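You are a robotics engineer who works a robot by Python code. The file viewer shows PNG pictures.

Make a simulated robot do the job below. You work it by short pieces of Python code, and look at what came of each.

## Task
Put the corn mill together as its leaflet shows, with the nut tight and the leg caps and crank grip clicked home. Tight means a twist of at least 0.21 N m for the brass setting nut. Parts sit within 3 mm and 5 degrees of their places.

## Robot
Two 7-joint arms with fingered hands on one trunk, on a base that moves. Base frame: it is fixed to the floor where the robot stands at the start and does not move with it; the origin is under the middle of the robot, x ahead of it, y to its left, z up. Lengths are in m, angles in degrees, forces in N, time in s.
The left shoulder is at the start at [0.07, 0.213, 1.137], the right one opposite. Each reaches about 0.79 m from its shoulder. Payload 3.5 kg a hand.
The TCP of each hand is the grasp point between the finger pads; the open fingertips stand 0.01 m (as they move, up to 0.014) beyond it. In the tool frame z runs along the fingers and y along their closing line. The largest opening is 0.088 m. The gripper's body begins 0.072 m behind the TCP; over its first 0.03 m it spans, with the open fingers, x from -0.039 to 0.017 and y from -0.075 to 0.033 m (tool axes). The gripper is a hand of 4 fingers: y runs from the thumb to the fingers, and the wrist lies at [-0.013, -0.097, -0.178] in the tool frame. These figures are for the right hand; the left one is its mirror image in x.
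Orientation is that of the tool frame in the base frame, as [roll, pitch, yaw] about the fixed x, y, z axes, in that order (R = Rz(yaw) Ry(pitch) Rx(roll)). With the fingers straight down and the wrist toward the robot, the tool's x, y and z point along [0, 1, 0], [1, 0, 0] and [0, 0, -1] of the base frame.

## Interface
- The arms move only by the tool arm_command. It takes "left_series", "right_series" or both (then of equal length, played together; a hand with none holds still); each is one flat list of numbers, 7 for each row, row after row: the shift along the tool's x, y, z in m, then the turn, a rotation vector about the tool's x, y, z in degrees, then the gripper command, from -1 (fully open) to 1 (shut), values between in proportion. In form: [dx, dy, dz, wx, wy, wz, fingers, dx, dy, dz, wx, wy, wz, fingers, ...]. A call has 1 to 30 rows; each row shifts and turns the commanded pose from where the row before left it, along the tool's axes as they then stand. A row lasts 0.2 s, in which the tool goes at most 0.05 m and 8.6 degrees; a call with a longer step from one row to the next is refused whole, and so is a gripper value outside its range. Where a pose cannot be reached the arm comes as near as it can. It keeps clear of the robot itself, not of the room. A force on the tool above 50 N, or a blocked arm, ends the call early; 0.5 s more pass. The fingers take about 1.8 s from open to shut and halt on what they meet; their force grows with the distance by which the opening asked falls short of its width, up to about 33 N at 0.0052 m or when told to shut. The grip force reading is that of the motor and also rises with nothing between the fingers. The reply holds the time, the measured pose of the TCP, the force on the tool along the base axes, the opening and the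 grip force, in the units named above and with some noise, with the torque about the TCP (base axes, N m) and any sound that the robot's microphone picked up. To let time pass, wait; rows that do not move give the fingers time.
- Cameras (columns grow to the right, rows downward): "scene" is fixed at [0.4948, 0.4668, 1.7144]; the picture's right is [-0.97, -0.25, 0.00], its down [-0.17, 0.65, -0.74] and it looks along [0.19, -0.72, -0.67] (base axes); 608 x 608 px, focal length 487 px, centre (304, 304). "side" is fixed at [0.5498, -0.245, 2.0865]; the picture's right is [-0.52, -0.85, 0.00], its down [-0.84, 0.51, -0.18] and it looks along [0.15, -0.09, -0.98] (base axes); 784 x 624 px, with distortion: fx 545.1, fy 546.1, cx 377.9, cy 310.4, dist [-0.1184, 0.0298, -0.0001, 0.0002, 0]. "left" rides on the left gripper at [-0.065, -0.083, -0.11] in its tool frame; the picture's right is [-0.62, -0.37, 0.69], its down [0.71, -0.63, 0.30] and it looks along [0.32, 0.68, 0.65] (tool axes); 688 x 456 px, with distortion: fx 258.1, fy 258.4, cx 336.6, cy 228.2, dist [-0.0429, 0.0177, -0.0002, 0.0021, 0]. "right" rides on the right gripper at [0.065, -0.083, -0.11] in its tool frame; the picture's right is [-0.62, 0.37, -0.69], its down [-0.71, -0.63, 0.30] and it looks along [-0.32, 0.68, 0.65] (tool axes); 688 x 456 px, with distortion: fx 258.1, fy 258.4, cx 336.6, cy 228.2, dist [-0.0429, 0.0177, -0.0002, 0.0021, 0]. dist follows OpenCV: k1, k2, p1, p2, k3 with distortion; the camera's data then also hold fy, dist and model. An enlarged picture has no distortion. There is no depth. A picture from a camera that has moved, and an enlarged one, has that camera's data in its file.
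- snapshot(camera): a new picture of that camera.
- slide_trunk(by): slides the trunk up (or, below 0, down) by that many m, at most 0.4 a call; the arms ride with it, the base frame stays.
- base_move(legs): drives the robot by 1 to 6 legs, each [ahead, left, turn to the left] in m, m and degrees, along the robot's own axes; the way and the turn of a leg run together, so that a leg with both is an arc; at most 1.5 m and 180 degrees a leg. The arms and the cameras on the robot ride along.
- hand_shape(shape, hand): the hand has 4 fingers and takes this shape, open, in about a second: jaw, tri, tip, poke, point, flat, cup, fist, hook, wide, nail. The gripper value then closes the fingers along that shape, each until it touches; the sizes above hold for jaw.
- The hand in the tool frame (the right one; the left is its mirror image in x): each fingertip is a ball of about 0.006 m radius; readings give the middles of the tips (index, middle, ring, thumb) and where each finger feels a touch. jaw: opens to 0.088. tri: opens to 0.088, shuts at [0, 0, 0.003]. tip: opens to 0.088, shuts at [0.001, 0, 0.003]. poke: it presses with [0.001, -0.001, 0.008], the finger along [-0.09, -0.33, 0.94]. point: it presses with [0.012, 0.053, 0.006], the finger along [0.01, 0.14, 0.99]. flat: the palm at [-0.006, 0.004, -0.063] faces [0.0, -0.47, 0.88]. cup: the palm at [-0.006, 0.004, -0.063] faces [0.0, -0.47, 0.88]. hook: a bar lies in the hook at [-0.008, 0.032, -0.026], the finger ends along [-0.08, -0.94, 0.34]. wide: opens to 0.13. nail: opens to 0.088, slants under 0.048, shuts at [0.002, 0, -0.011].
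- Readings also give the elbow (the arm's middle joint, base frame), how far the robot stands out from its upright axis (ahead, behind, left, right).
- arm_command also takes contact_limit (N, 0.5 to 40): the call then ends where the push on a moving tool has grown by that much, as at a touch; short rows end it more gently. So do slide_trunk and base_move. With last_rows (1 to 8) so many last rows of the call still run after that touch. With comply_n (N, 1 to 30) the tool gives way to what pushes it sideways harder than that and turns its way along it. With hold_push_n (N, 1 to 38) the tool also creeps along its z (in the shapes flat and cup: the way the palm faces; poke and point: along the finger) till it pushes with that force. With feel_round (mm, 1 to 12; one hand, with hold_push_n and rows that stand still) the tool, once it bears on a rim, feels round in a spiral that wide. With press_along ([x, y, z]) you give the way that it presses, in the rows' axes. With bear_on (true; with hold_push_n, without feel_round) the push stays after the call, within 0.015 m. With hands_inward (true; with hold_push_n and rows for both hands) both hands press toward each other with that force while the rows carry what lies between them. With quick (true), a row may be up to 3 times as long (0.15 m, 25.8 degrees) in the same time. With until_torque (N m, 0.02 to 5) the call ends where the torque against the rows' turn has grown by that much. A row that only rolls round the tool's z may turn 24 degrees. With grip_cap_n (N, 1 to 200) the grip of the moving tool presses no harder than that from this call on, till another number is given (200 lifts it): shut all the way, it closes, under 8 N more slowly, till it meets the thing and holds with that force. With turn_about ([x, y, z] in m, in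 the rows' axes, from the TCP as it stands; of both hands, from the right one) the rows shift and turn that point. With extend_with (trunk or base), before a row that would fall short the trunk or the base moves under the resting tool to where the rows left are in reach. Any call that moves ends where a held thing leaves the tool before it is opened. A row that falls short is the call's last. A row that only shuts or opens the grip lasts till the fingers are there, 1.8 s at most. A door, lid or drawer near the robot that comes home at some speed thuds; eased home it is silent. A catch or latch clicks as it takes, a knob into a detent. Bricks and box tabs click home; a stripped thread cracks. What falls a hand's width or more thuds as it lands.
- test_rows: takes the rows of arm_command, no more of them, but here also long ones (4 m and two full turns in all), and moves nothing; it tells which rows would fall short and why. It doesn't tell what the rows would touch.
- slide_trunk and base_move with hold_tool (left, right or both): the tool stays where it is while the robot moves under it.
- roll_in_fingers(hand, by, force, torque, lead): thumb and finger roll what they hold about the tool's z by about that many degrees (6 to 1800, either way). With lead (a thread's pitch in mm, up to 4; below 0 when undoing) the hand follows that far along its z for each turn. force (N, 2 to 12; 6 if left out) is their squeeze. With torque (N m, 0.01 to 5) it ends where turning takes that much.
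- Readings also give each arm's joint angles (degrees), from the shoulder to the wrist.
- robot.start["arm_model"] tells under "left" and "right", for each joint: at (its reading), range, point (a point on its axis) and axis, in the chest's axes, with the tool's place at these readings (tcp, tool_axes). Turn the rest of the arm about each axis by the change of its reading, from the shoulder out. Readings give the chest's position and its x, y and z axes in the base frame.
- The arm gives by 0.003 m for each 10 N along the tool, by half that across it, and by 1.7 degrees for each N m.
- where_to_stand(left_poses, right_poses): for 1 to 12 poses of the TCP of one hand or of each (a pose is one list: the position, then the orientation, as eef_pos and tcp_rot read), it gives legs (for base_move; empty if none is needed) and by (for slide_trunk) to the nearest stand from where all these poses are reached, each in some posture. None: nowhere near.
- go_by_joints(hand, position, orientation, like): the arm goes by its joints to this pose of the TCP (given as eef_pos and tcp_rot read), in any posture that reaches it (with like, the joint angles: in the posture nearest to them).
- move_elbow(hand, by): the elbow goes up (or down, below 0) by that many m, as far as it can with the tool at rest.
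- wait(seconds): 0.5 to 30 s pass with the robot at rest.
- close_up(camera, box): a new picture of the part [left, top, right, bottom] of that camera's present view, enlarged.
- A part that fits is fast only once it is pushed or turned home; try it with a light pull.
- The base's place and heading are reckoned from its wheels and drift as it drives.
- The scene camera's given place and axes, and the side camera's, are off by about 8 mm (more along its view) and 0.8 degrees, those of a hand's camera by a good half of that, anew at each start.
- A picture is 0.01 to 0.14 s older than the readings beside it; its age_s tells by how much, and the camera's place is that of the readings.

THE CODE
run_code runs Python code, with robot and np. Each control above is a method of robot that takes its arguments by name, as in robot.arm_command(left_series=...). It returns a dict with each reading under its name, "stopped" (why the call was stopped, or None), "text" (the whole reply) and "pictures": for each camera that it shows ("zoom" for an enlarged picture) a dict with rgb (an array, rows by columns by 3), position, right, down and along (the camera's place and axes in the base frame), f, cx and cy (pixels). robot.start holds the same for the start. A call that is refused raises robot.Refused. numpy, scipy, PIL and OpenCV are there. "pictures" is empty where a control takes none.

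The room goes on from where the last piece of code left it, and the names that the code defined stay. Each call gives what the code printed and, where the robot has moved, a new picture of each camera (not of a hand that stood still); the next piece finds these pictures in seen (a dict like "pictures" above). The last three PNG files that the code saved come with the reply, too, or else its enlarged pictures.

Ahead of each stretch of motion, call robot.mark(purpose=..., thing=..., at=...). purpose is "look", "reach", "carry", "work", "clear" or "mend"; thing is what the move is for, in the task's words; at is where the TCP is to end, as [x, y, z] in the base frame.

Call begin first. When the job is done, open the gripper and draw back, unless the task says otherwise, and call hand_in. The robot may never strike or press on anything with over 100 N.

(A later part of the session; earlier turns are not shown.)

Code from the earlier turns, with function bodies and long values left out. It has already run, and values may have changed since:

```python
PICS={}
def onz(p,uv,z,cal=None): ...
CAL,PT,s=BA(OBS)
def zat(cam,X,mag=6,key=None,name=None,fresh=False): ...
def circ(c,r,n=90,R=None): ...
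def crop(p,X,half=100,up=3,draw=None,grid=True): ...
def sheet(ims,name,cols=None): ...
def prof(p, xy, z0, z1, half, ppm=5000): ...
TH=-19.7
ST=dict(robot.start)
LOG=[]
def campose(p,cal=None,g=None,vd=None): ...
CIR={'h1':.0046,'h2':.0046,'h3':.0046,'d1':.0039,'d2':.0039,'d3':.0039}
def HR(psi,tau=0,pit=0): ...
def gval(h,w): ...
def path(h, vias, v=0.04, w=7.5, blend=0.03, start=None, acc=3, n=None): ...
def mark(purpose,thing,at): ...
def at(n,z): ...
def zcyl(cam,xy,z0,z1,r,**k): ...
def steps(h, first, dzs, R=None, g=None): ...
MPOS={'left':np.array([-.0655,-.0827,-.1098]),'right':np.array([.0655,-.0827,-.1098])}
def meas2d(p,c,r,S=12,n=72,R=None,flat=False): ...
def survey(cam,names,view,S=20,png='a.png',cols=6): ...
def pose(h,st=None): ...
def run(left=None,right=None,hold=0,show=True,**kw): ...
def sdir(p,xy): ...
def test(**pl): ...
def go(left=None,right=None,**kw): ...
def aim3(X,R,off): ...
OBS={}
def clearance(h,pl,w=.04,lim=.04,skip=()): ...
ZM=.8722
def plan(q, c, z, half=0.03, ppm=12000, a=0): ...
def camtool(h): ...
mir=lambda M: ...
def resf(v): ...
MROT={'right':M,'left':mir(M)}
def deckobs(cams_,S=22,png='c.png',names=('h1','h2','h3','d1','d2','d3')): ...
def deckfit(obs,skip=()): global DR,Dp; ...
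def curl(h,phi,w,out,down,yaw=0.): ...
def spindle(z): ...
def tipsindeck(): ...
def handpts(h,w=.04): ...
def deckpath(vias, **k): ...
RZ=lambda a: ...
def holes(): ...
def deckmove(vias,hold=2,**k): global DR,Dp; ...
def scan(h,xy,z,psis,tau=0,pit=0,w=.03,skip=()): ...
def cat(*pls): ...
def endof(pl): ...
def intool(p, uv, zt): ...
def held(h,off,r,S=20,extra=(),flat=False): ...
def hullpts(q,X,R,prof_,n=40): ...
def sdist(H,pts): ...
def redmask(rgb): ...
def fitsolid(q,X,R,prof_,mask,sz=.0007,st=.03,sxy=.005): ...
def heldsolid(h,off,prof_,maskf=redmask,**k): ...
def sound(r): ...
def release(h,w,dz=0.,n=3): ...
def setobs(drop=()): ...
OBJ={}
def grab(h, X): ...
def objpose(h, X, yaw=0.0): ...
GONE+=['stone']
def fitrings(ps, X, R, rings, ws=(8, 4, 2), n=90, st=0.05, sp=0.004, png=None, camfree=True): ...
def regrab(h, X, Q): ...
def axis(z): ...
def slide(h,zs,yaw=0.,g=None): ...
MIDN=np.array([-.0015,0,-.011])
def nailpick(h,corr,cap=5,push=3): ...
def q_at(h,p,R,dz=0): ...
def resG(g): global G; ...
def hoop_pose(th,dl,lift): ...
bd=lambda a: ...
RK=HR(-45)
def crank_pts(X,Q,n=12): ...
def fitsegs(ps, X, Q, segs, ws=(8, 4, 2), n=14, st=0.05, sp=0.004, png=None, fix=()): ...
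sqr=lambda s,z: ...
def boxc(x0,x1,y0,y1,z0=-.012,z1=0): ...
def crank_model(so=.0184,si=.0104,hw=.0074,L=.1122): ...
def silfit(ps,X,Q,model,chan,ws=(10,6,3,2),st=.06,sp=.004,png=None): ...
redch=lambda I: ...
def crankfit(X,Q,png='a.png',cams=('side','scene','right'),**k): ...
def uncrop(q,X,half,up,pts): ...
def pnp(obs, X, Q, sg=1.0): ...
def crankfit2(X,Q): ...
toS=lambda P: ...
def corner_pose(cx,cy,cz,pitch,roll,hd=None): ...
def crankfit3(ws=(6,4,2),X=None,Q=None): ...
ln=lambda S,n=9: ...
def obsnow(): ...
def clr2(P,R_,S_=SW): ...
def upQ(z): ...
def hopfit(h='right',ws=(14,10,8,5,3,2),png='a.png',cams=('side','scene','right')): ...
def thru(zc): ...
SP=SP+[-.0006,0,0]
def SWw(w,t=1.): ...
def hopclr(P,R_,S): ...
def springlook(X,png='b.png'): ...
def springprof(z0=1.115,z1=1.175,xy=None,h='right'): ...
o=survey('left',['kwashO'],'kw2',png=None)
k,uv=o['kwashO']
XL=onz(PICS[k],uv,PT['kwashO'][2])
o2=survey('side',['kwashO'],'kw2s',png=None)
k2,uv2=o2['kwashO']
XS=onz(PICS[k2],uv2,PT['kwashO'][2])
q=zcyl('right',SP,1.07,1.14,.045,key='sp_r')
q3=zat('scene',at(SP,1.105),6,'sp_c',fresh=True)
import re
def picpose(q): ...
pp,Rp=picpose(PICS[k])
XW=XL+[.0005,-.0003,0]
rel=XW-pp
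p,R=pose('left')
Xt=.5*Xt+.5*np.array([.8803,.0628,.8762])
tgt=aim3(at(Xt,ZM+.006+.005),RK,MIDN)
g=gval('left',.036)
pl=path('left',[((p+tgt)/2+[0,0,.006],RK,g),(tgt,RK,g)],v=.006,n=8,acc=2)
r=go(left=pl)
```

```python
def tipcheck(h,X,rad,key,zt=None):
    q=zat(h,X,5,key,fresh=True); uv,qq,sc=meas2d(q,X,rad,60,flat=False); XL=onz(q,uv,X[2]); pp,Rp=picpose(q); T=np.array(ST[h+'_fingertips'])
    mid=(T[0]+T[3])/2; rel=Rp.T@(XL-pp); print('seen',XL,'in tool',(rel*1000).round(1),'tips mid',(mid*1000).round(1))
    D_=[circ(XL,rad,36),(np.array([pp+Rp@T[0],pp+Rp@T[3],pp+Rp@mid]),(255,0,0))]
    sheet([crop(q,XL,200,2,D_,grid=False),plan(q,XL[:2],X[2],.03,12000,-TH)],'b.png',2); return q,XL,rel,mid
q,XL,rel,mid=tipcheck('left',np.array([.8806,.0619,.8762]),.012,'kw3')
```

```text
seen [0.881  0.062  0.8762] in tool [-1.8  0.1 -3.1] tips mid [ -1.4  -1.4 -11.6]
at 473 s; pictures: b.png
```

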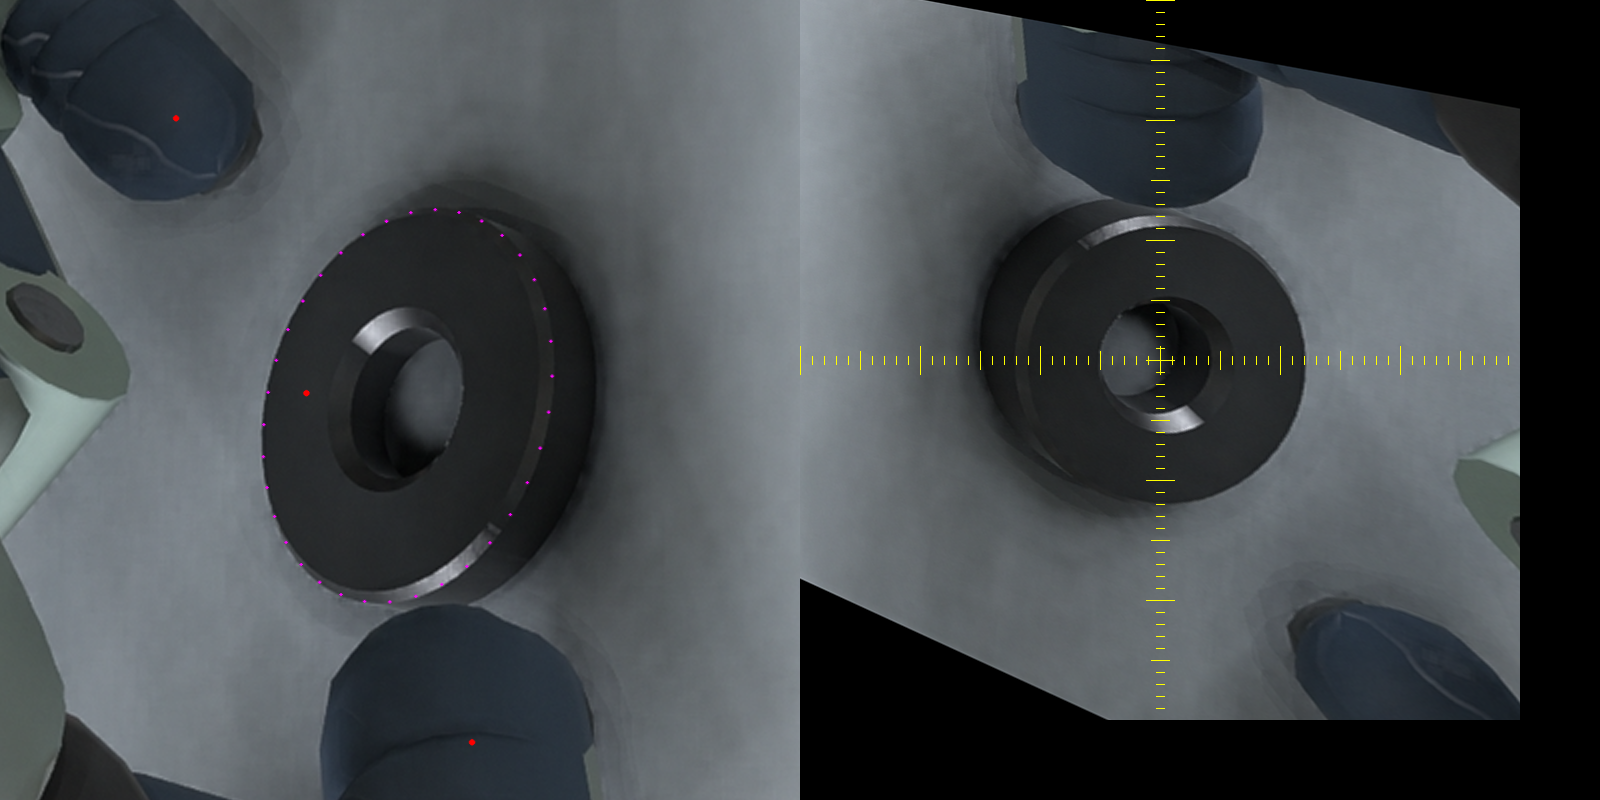

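```python
p,R=pose('left'); corr=R@np.array([0,.0012,0])+[0,0,-.003]
r=nailpick('left',corr,cap=6,push=2.5)
if r is not None:
    down=[float(x) for x in R.T@[0,0,-1.]]
    r=run(left=([(pose('left')[0],pose('left')[1],1.)]*4,pose('left')),hold_push_n=2,press_along=down); print(r.get('left_touch'),r['left_fingertips'])
```

```text
t 474.7 stopped: None {'left_mean force': [0.12, -0.19, 0.71], 'left_touch': [[-0.004, 0.0208, -0.0044], None, None, None], "left joints allow a turn about the tool's z of": [50.0, -140.0]}
  left [0.8821 0.0623 0.8673] psi,tau,pit [-44.9   0.2   0.1] F [-0.2, 0.2, 2.7] T [-0.07, -0.02, -0.01] w 0.0359 gf 0.0 q [101, 50, 36, 72, 8, -26, -93]
   sensed-cmd mm [-0.7  0.3 -2.7] deg [ 0.03 -0.04  0.06] est [0.8823 0.0618 0.867 ]
[[-0.004, 0.0208, -0.0044], None, None, None] [[-0.0007, 0.0227, -0.0116], [0.0083, -0.0026, -0.0391], [0.021, -0.0068, -0.0458], [-0.0003, -0.0245, -0.0101]]
t 476.4 stopped: None {'left_touch': [[-0.0036, 0.0107, -0.0086], None, None, [-0.0014, -0.0133, -0.009]], "left joints allow a turn about the tool's z of": [50.0, -140.0]}
  left [0.8822 0.0625 0.8673] psi,tau,pit [-44.9   0.2   0.2] F [0.0, 0.0, 3.9] T [-0.02, 0.01, 0.02] w 0.0188 gf 5.7 q [101, 50, 36, 72, 8, -26, -93]
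   sensed-cmd mm [-0.2  0.4  0. ] deg [0.1  0.02 0.06] est [0.8821 0.062  0.867 ]
[[-0.0036, 0.0107, -0.0086], None, None, [-0.0014, -0.0133, -0.009]] [[-0.0018, 0.0148, -0.0095], [0.0083, -0.0026, -0.0439], [0.0205, -0.0061, -0.05], [-0.0015, -0.017, -0.0116]]
t 477.5 stopped: None {'left_mean force': [0.67, 0.07, 2.46], 'left_touch': [[-0.004, 0.011, -0.008], None, None, [-0.0022, -0.0128, -0.0082]], "left joints allow a turn about the tool's z of": [50.0, -140.0]}
  left [0.8818 0.0625 0.8676] psi,tau,pit [-44.9   0.2   0.2] F [1.5, -1.6, 0.8] T [0.02, 0.02, 0.0] w 0.0187 gf 4.6 q [101, 50, 36, 73, 8, -26, -93]
   sensed-cmd mm [ 0.  -0.1  0.7] deg [0.06 0.04 0.01] est [0.8822 0.062  0.8677]
[[-0.004, 0.011, -0.008], None, None, [-0.0022, -0.0128, -0.0082]] [[-0.0023, 0.0146, -0.0109], [0.0082, -0.0018, -0.049], [0.0211, -0.0035, -0.0549], [-0.0017, -0.0181, -0.0104]]
at 477 s; pictures: scene, left, side
```

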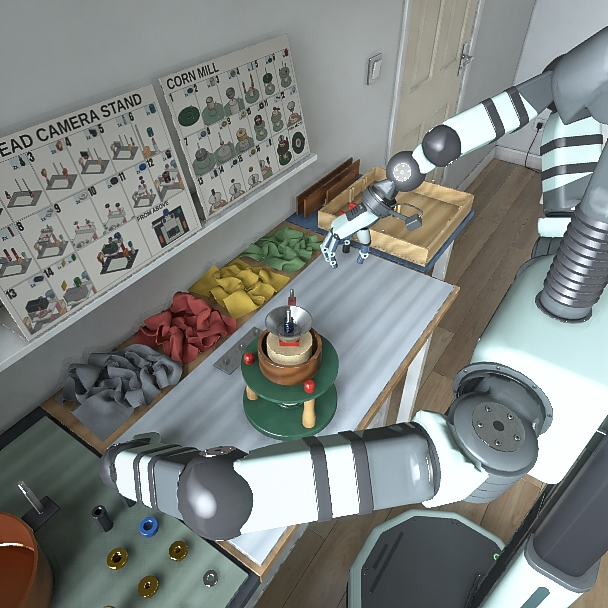

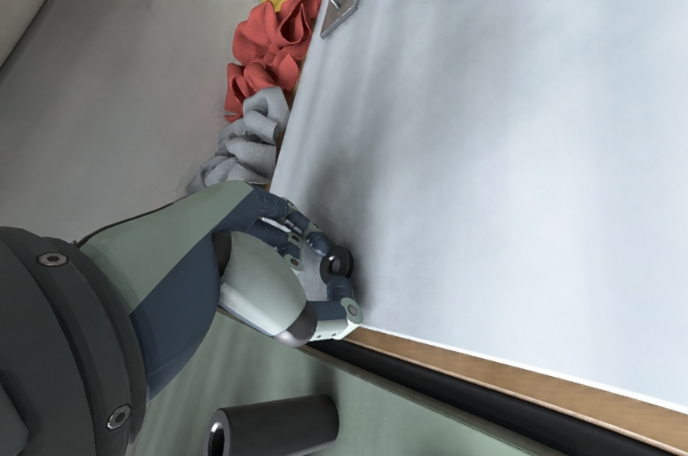

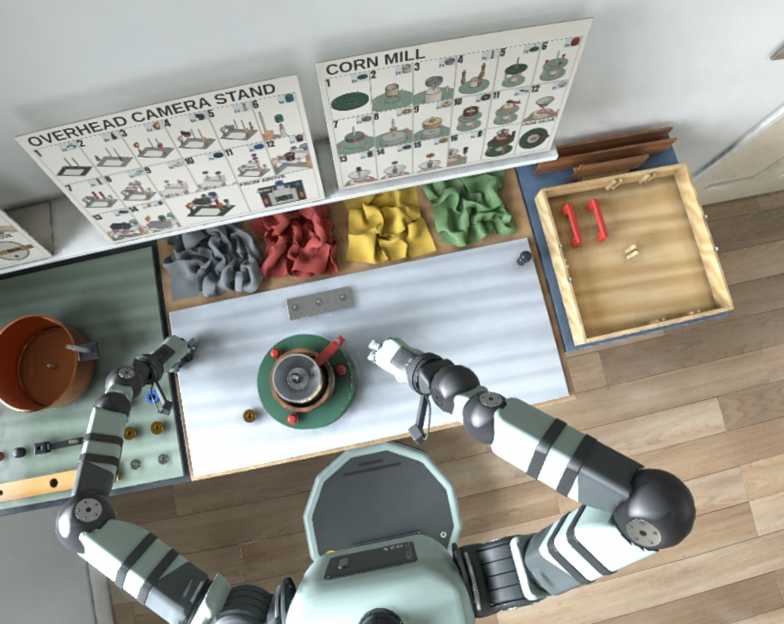

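```python
q=zat('left',[.8806,.0619,.8762],5,'kw4',fresh=True); uv,qq,sc=meas2d(q,np.array([.8806,.0619,.8762]),.012,60,flat=False); XL=onz(q,uv,.8762); pp,Rp=picpose(q); rel=Rp.T@(XL-pp); print(rel*1000)
p,R=pose('left'); OBJ['left']=(np.array([-.0018,-.0006,-.009]),R.T.copy())
tp,tR=objpose('left',axis(1.1325+.004+.008),0); print(tp,q_at('left',tp,tR))
up=[(p+[0,0,d],R,1.) for d in(.003,.009,.017,.027)]
pl2=path('left',[(at(p*.9+tp*.1,1.12),None,1.),(at(p*.3+tp*.7,1.175),None,1.),(tp+[0,0,.018],tR,1.),(tp,tR,1.)],v=.042,blend=.06,start=up[-1][:2],acc=3)
pl=(up+pl2[0],(p,R)); print(len(pl[0]),[np.round(a[0],3).tolist() for a in pl[0]])
GONE+=['kwashO'] if 'kwashO' not in GONE else []; obsnow(); print(clearance('left',pl,.02))
print(test(left=pl))
```

```text
[-2.1115  0.5284 -8.405 ]
[ 0.6816 -0.1519  1.1355] [144, 36, 55, 120, 38, -12, -44]
18 [[0.882, 0.062, 0.871], [0.882, 0.062, 0.877], [0.882, 0.062, 0.885], [0.882, 0.062, 0.895], [0.881, 0.061, 0.909], [0.878, 0.058, 0.936], [0.875, 0.054, 0.978], [0.871, 0.05, 1.02], [0.867, 0.046, 1.061], [0.858, 0.036, 1.101], [0.837, 0.014, 1.129], [0.811, -0.014, 1.144], [0.783, -0.044, 1.156], [0.756, -0.073, 1.167], [0.727, -0.103, 1.169], [0.699, -0.133, 1.16], [0.682, -0.152, 1.149], [0.682, -0.152, 1.136]]
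{'spin': (0.004, 18, 8), 'hopm': (0.019, 18, 0)}
True
at 477 s; pictures: scene, side, 2136_zoom.png
```

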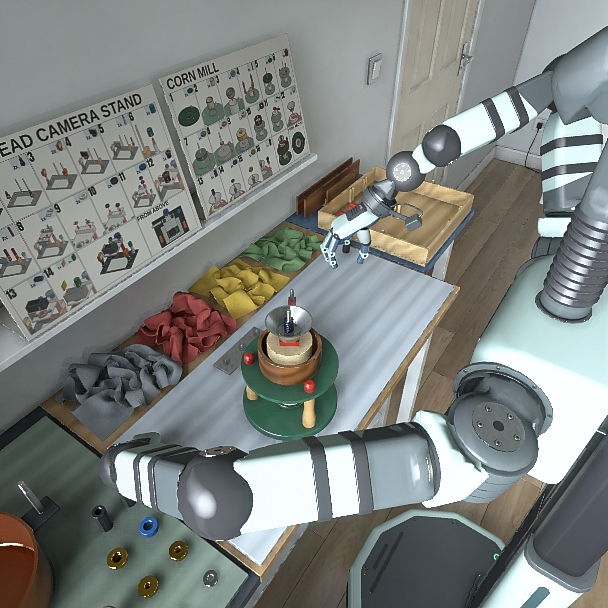

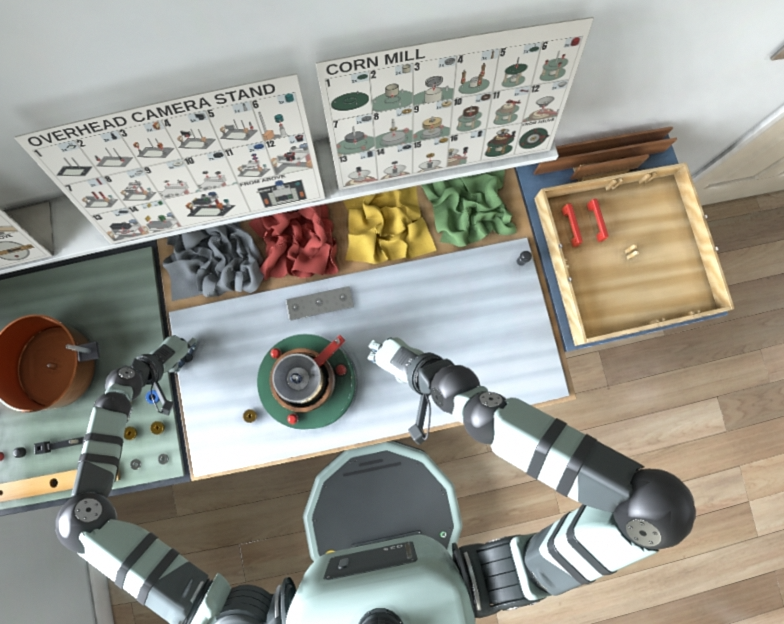

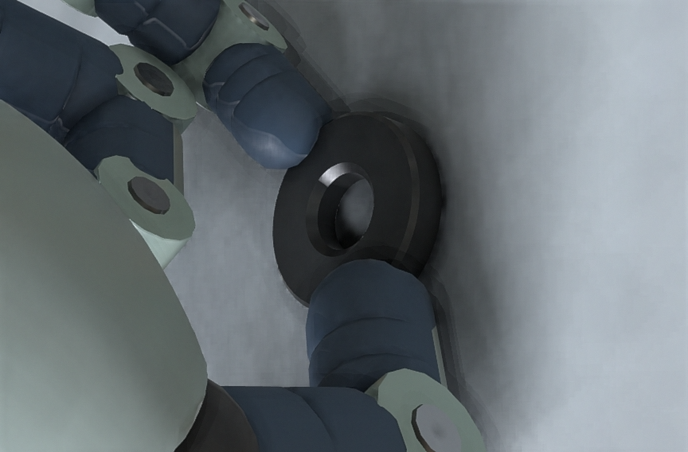

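```python
pl2=path('left',[(at(p*.9+tp*.1,1.12),None,1.),(at(p*.3+tp*.7,1.175),None,1.),(tp+[0,0,.022],tR,1.),(tp+[0,0,.008],tR,1.)],v=.04,blend=.06,start=up[-1][:2],acc=4)
pl=(up+pl2[0]+[(tp+[0,0,.003],tR,1.),(tp,tR,1.)],(p,R))
mark('carry','black washer',objpose('left',axis(1.1145),0)[0])
r=go(left=pl)
q=zat('left',axis(1.138),5,'kw5',fresh=True); qr=zcyl('right',SP,1.11,1.16,.025,key='sp_r'); q3=zat('scene',at(SP,1.135),6,'sp_c',fresh=True)
sheet([prof(q,SP[:2],1.115,1.16,.022,12000),prof(qr,SP[:2],1.115,1.16,.022,12000),prof(q3,SP[:2],1.115,1.16,.022,12000)],'b.png',3)
print(sdir(q,SP),sdir(qr,SP),sdir(q3,SP))
```

```text
t 482.7 stopped: None {'left_touch': [[-0.004, 0.01, -0.004], None, None, [-0.0041, -0.0123, -0.0051]], "left joints allow a turn about the tool's z of": [160.0, -110.0]}
  left [ 0.6807 -0.1521  1.1343] psi,tau,pit [-44.9   0.2   0.2] F [0.6, 0.2, 1.0] T [-0.01, -0.02, 0.01] w 0.0149 gf 2.8 q [146, 35, 52, 121, 36, -12, -43]
   sensed-cmd mm [-0.2  0.4 -1.6] deg [ 0.08 -0.02 -0.01] est [ 0.6815 -0.1517  1.1346]
[-0.4901 -0.8717] [ 0.5965 -0.8026] [-0.9575 -0.2883]
at 483 s; pictures: scene, left, side, b.png
```

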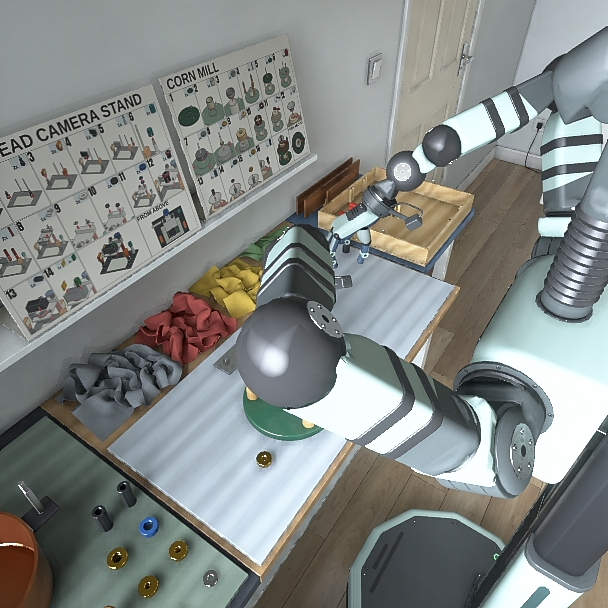

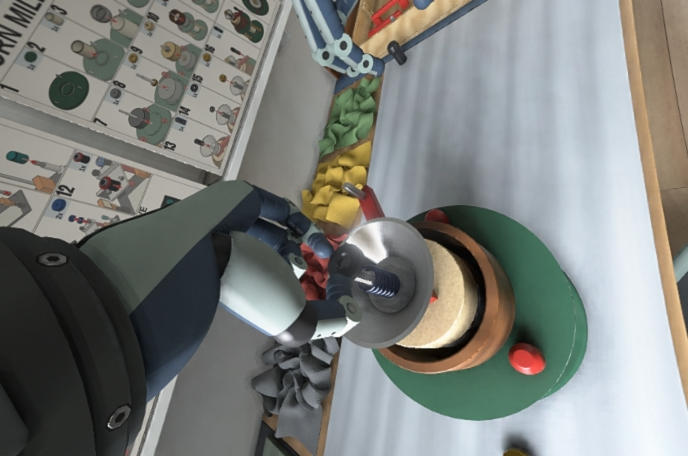

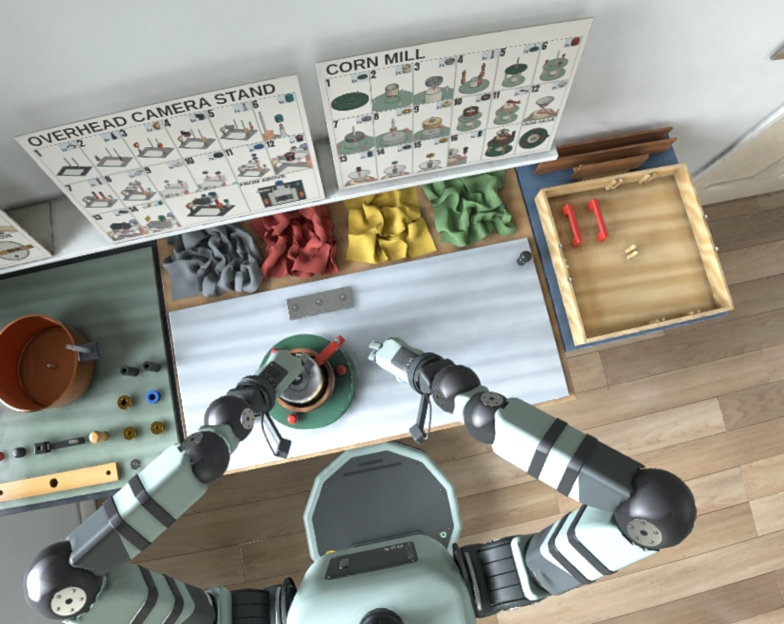

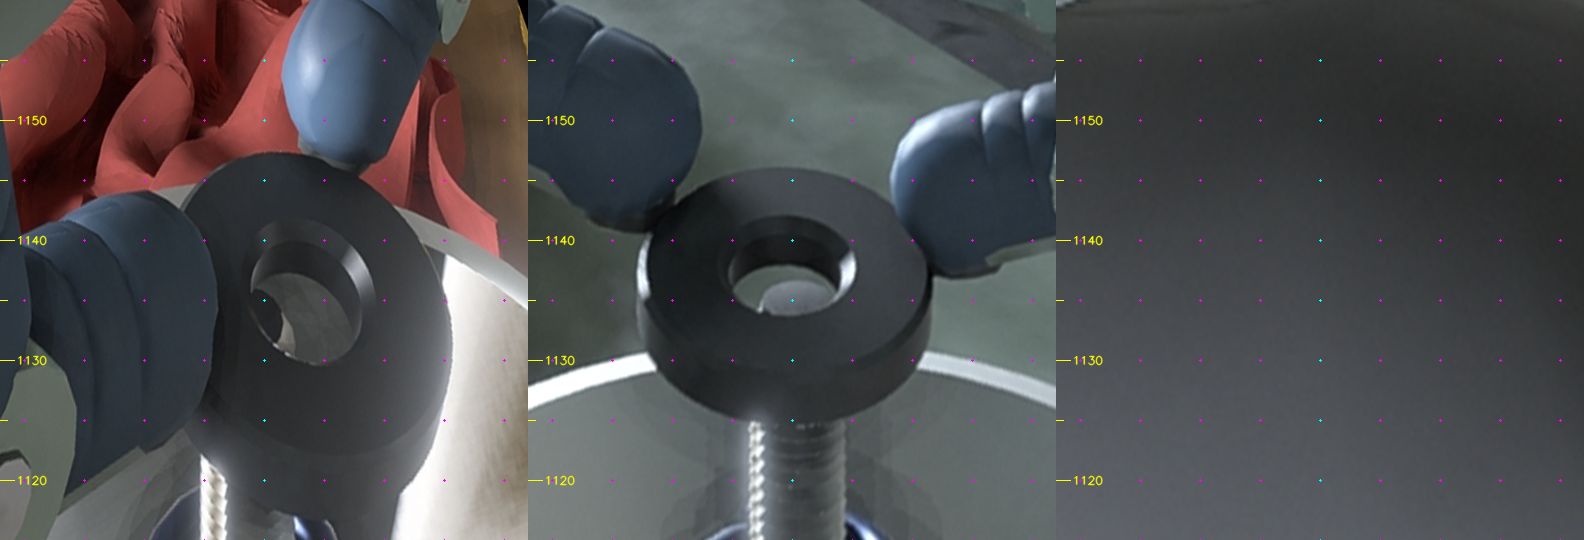

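```python
p,R=pose('left')
d=np.array([.0052,.00295,0.0003])
r=go(left=([(p+d*.5,R,1.),(p+d,R,1.)],(p,R)))
def wprof(z0=1.115,z1=1.16,half=.022,ppm=14000):
    q=zat('left',axis((z0+z1)/2),5,'kw5',fresh=True); qr=zcyl('right',SP,z0,z1,.025,key='sp_r')
    sheet([prof(q,SP[:2],z0,z1,half,ppm),prof(qr,SP[:2],z0,z1,half,ppm)],'b.png',2); print(sdir(q,SP),sdir(qr,SP)); return q,qr
q,qr=wprof()
```

```text
t 483.5 stopped: None {'left_touch': [[-0.0041, 0.0108, -0.0039], None, None, [-0.0041, -0.0122, -0.0043]], "left joints allow a turn about the tool's z of": [160.0, -120.0]}
  left [ 0.6862 -0.1483  1.1351] psi,tau,pit [-44.9   0.2   0.2] F [-0.2, -0.3, 1.2] T [0.02, 0.0, -0.03] w 0.0149 gf 3.2 q [146, 36, 52, 120, 36, -13, -44]
   sensed-cmd mm [ 0.3  0.4 -0.5] deg [0.11 0.05 0.04] est [ 0.6868 -0.1487  1.1348]
[-0.5276 -0.8495] [ 0.5961 -0.8029]
at 484 s; pictures: scene, left, side, b.png
```

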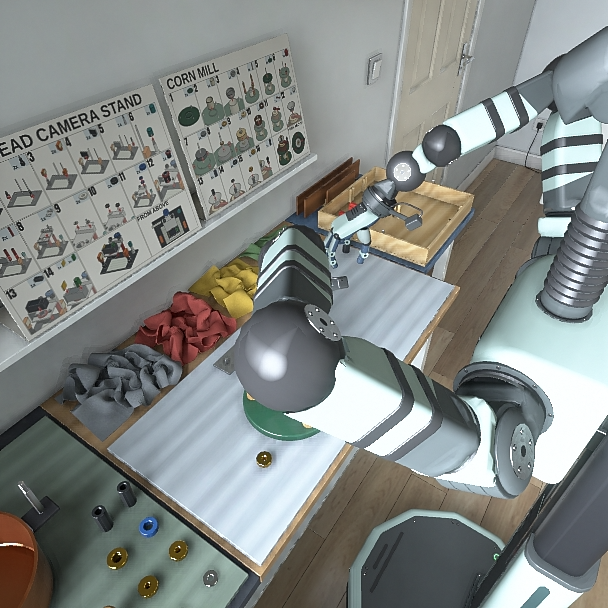

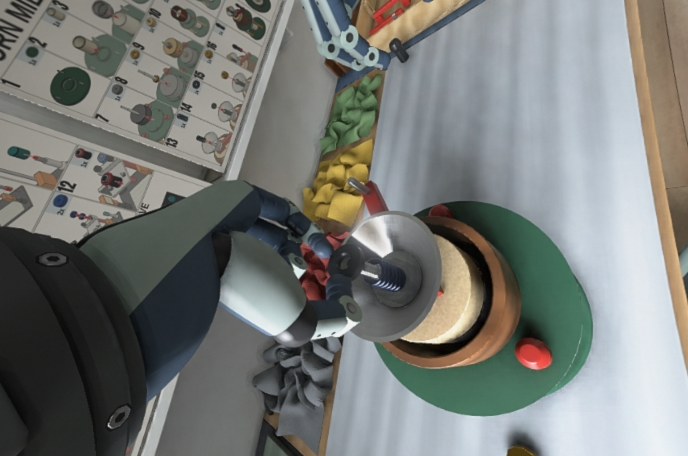

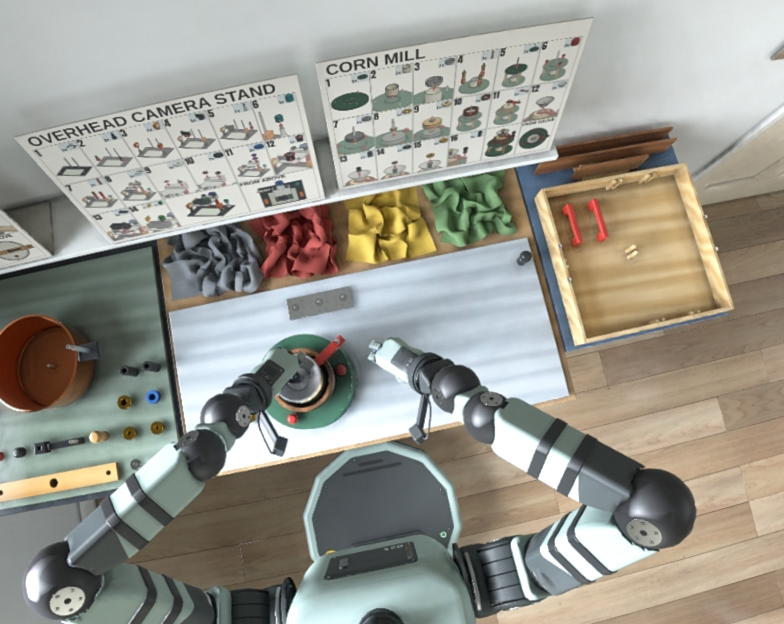

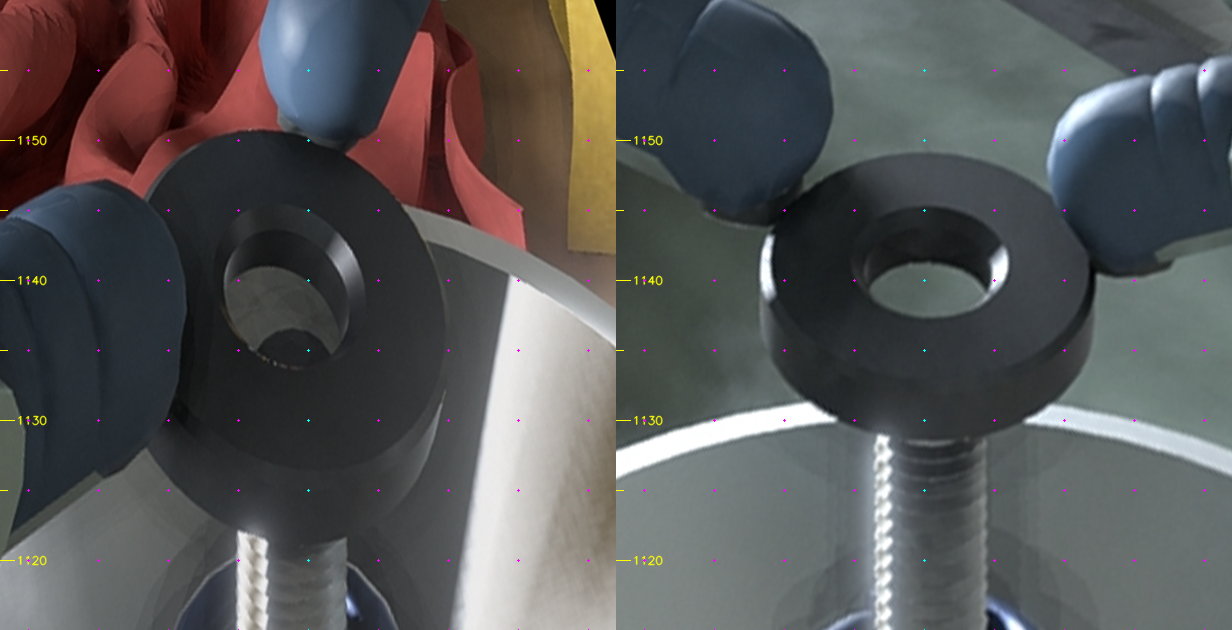

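```python
p,R=pose('left')
mark('carry','black washer',p-[0,0,.025])
pl=steps('left',p-[0,0,.002],[.002,.0025,.003,.0035,.004,.003,.0025,.0015,.001])
r=go(left=pl,contact_limit=2.5)
q,qr=wprof(1.095,1.14)
```

```text
t 486.1 stopped: stopped in row 10 (left hand): the force on the tool changed by as much as was asked; the commanded pose now lies on the row's line, as far along as the tool got {'left_touch': [[-0.0044, 0.01, -0.0038], None, None, [-0.0038, -0.0116, -0.0052]], "left joints allow a turn about the tool's z of": [160.0, -120.0]}
  left [ 0.6869 -0.1481  1.1116] psi,tau,pit [-44.9   0.2   0.2] F [0.6, 0.2, -0.1] T [-0.01, -0.01, 0.02] w 0.0148 gf 3.9 q [143, 36, 51, 122, 35, -8, -45]
   sensed-cmd mm [ 0.4 -0.2  1.4] deg [0.01 0.   0.02] est [ 0.687  -0.1488  1.1111]
[-0.5208 -0.8537] [ 0.5973 -0.802 ]
at 486 s; pictures: scene, left, side, b.png
```

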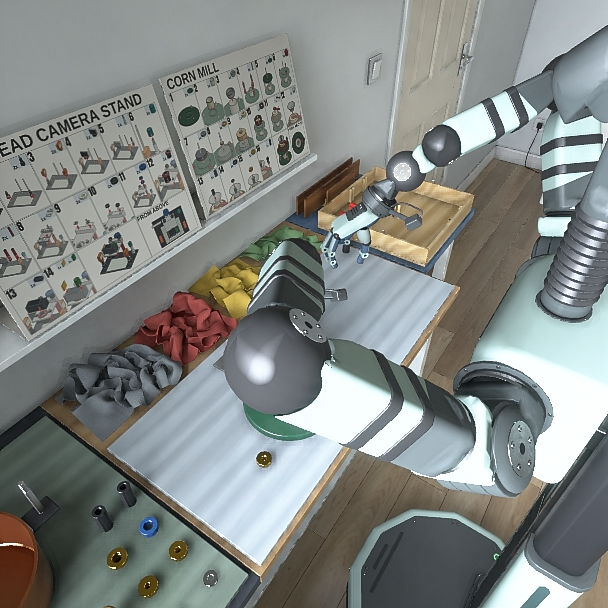

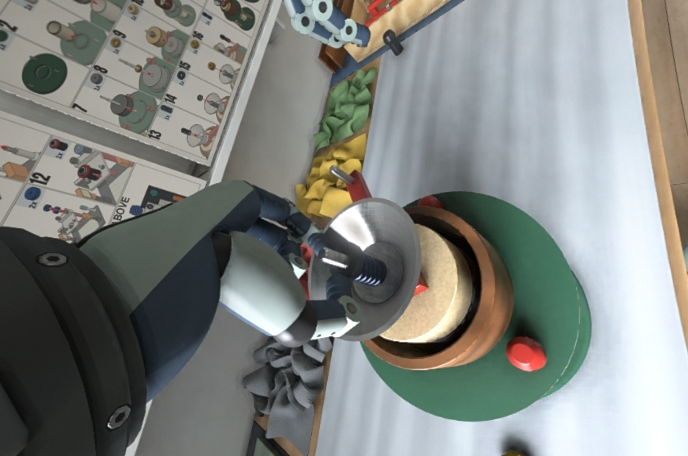

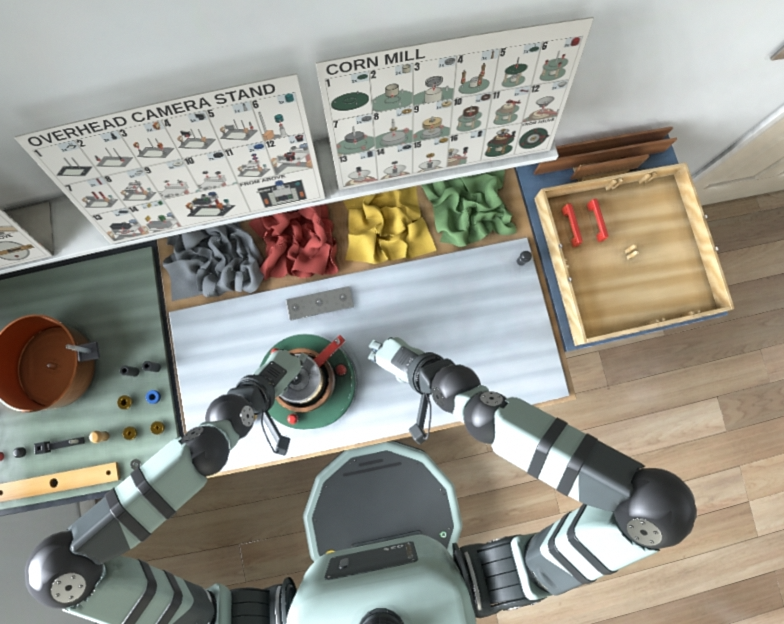

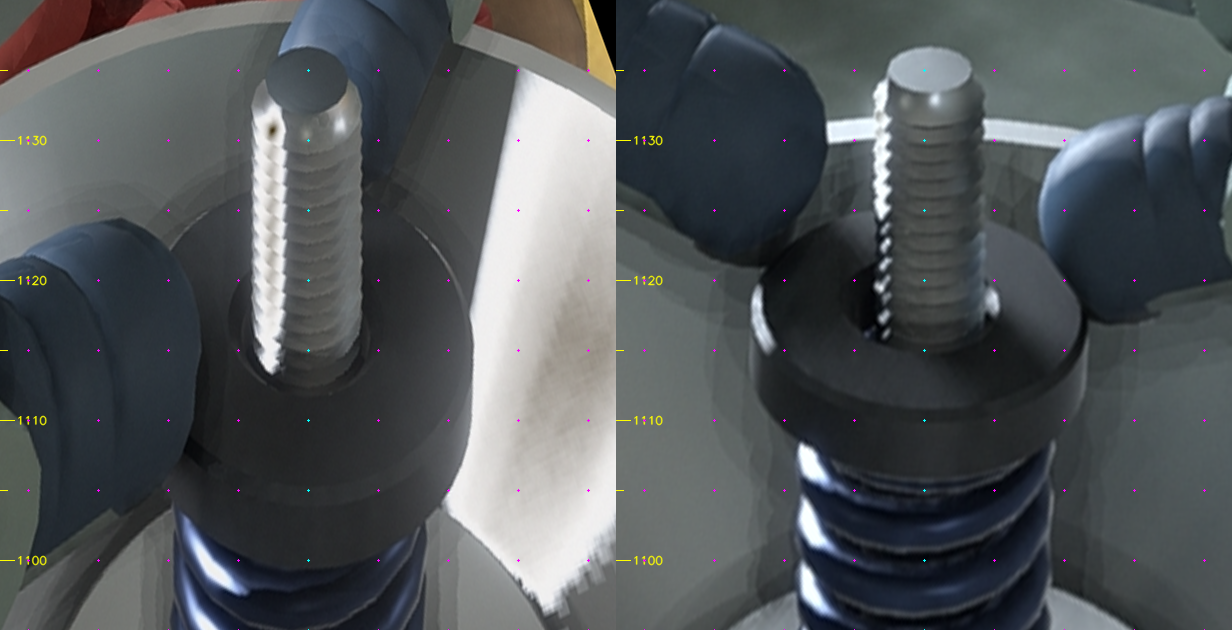

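```python
CIR['nut']=.015; print(PT['nut'])
qc=zat('scene',PT['nut'],6,'nut_c',fresh=True)
obsnow(); print({k:v for k,v in OBS.items() if not k.startswith('drawer')})
sheet([plan(qc,PT['nut'][:2],ZM+.012,.025,12000,-TH),prof(qc,PT['nut'][:2],.855,.905,.025,12000)],'b.png',2)
for psi in(-75,-60,-45,-30,-15,0,15):
    Rn=HR(psi); pn=at(PT['nut'],ZM+.011)
    pl=([(pn+[0,0,d],Rn,0) for d in np.linspace(.2,0,21)],(pn+[0,0,.2],Rn))
    print(psi,q_at('left',pn,Rn),q_at('left',at(SP,1.14),Rn),clearance('left',pl,.044,skip=('nut',)))
```

```text
[0.6896 0.001  0.8858]
{'topA': (array([ 0.7569, -0.1327]), 0.01, 1.017), 'topB': (array([ 0.6265, -0.0959]), 0.01, 1.017), 'topC': (array([ 0.6593, -0.2273]), 0.01, 1.017), 'spin': (array([ 0.6803, -0.1525]), 0.005, 1.134), 'grip': (array([ 0.667, -0.711]), 0.014, 0.925), 'deck': (array([ 0.6803, -0.1525]), 0.097, 0.997), 'boss': (array([ 0.6803, -0.1525]), 0.051, 1.003), 'nut': (array([0.6896, 0.001 ]), 0.015, 0.885), 'stack': (array([ 0.6803, -0.1522]), 0.0425, 1.058), 'sq': (array([ 0.6793, -0.153 ]), 0.026, 1.0695), 'hoopm': (array([ 0.68  , -0.1526]), 0.061, 1.046), 'pin': (array([ 0.7025, -0.2509]), 0.004, 1.098), 'bar0': (array([ 0.6862, -0.1821]), 0.009, 1.0695), 'bar1': (array([ 0.6899, -0.1977]), 0.009, 1.0695), 'bar2': (array([ 0.6936, -0.2133]), 0.009, 1.0695), 'bar3': (array([ 0.6973, -0.2289]), 0.009, 1.0695), 'bar4': (array([ 0.701 , -0.2444]), 0.009, 1.0695), 'bar5': (array([ 0.7046, -0.26  ]), 0.009, 1.0695), 'hopm': (array([ 0.6797, -0.1522]), 0.044, 1.106)}
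-75 [116, 58, 28, 113, 15, -15, -113] [141, 37, 51, 111, 28, -32, -74] {'deck': (0.008, 21, 6)}
-60 [116, 62, 29, 119, 15, -2, -103] [143, 37, 52, 116, 32, -21, -60] {'deck': (0.007, 21, 2)}
-45 [116, 64, 29, 124, 14, 12, -92] [145, 36, 53, 120, 37, -13, -43] {'deck': (0.009, 21, 2)}
-30 [115, 63, 29, 128, 15, 26, -78] [148, 31, 54, 123, 43, -6, -26] {'deck': (0.014, 21, 2)}
-15 [114, 58, 30, 132, 19, 39, -58] [150, 25, 56, 124, 50, -4, -7] {'deck': (0.021, 14, 2)}
0 [113, 47, 32, 133, 34, 49, -25] [151, 17, 57, 123, 57, -6, 11] {'deck': (0.028, 17, 3)}
15 [112, 30, 34, 133, 55, 48, 19] [151, 10, 57, 120, 63, -11, 26] {'topB': (0.016, 19, 18), 'deck': (0.007, 21, 18)}
at 486 s; pictures: b.png
```

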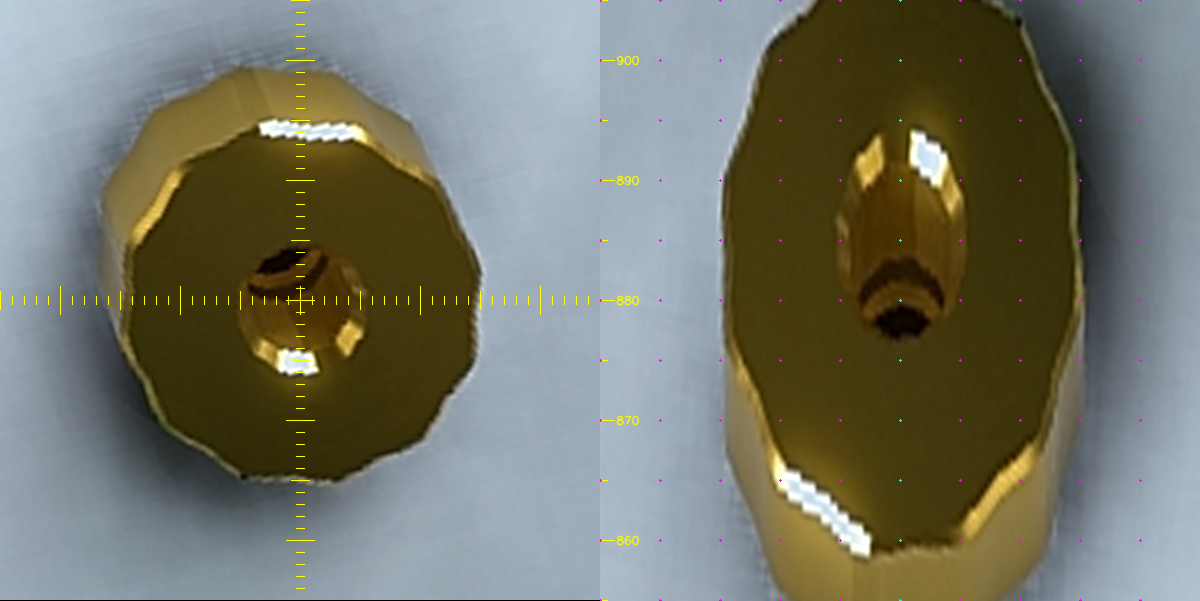

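```python
p,R=pose('left'); RN=HR(-20); g=gval('left',.044)
hov=at([.690,.000],ZM+.045)
mark('clear','black washer',p+[0,0,.04])
r=go(left=release('left',.034,0,2))
p,R=pose('left')
pl=path('left',[(p+[0,0,.05],R,g),(at([.688,-.06],1.16),None,g),(at([.690,.003],1.07),RN,g),(hov,RN,g)],v=.04,blend=.03,acc=3)
print([np.round(a[0],3).tolist() for a in pl[0]]); print(clearance('left',pl,.044))
print(clearance('left',([(hov,RN,0)],(hov,RN)),.088))
assert test(left=pl)
PL=pl
```

```text
t 487.7 stopped: None {'left_mean force': [0.04, -0.28, -0.11], "left joints allow a turn about the tool's z of": [160.0, -120.0]}
  left [ 0.686  -0.1492  1.1108] psi,tau,pit [-44.9   0.2   0.2] F [-0.8, 0.3, -0.4] T [0.01, -0.03, -0.01] w 0.0341 gf 0.1 q [142, 36, 51, 122, 35, -8, -45]
   sensed-cmd mm [-0.5 -0.8 -0.2] deg [-0. -0. -0.] est [ 0.6868 -0.149   1.1111]
[[0.687, -0.149, 1.124], [0.687, -0.148, 1.148], [0.687, -0.115, 1.161], [0.688, -0.078, 1.159], [0.688, -0.05, 1.144], [0.689, -0.032, 1.12], [0.689, -0.014, 1.094], [0.69, -0.001, 1.067], [0.69, 0.002, 1.03], [0.69, 0.001, 0.992], [0.69, 0.001, 0.955], [0.69, 0.0, 0.93], [0.69, 0.0, 0.917]]
{'spin': (0.016, 1, 0), 'sq': (0.031, 0, 0), 'bar0': (0.031, 0, 0), 'bar1': (0.033, 0, 0), 'bar2': (0.04, 0, 0), 'hopm': (-0.005, 0, 0), 'deck': (0.018, 13, 2), 'nut': (0.025, 13, 8)}
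{'deck': (0.014, 1, 2), 'nut': (0.038, 1, 8)}
at 488 s; pictures: scene, left, side
```

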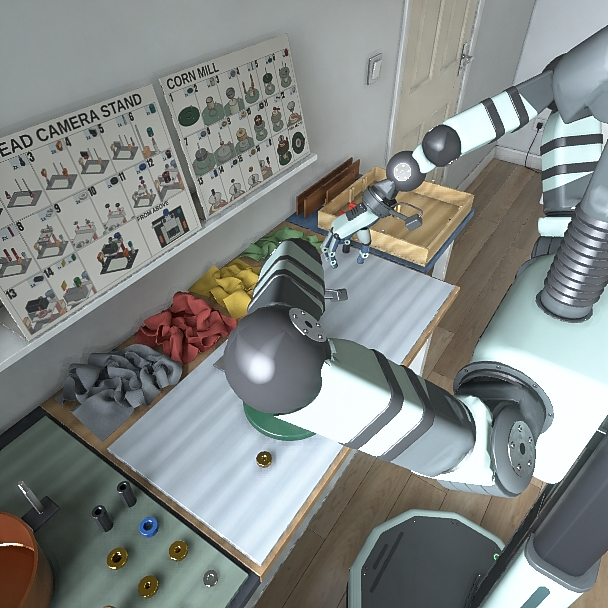

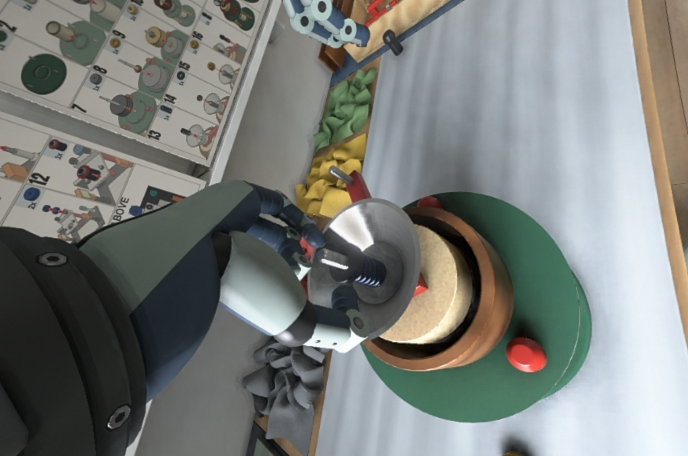

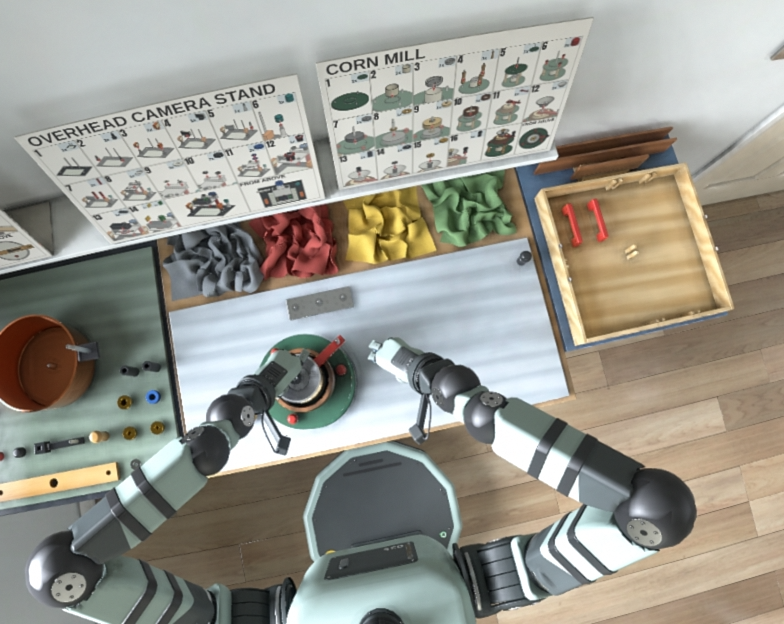

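```python
mark('reach','brass nut',at(hov,ZM+.005))
r=go(left=PL)
qn=zat('left',at(PT['nut'],ZM+.006),5,'nut_l',fresh=True)
sheet([plan(qn,PT['nut'][:2],ZM+.009,.028,12000,-TH),prof(qn,PT['nut'][:2],.853,.909,.028,12000)],'b.png',2)
qr=zcyl('right',SP,1.095,1.14,.025,key='sp_r'); q3=zat('scene',at(SP,1.115),6,'sp_c',fresh=True)
sheet([prof(q3,SP[:2],1.09,1.14,.025,12000),prof(qr,SP[:2],1.09,1.14,.025,12000)],'a.png',2); print(campose(qn)[0])
```

```text
t 491.4 stopped: None {"left joints allow a turn about the tool's z of": [170.0, -10.0]}
  left [0.6908 0.0007 0.9188] psi,tau,pit [-20.1   0.1   0. ] F [0.7, -0.1, -0.5] T [0.03, 0.01, -0.04] w 0.0425 gf 0.1 q [121, 63, 33, 135, 28, 32, -59]
   sensed-cmd mm [0.9 0.5 0.9] deg [ 0.06  0.   -0.01] est [0.6905 0.0003 0.9177]
[0.5786 0.007  1.0294]
at 491 s; pictures: scene, left, side, b.png, a.png
```

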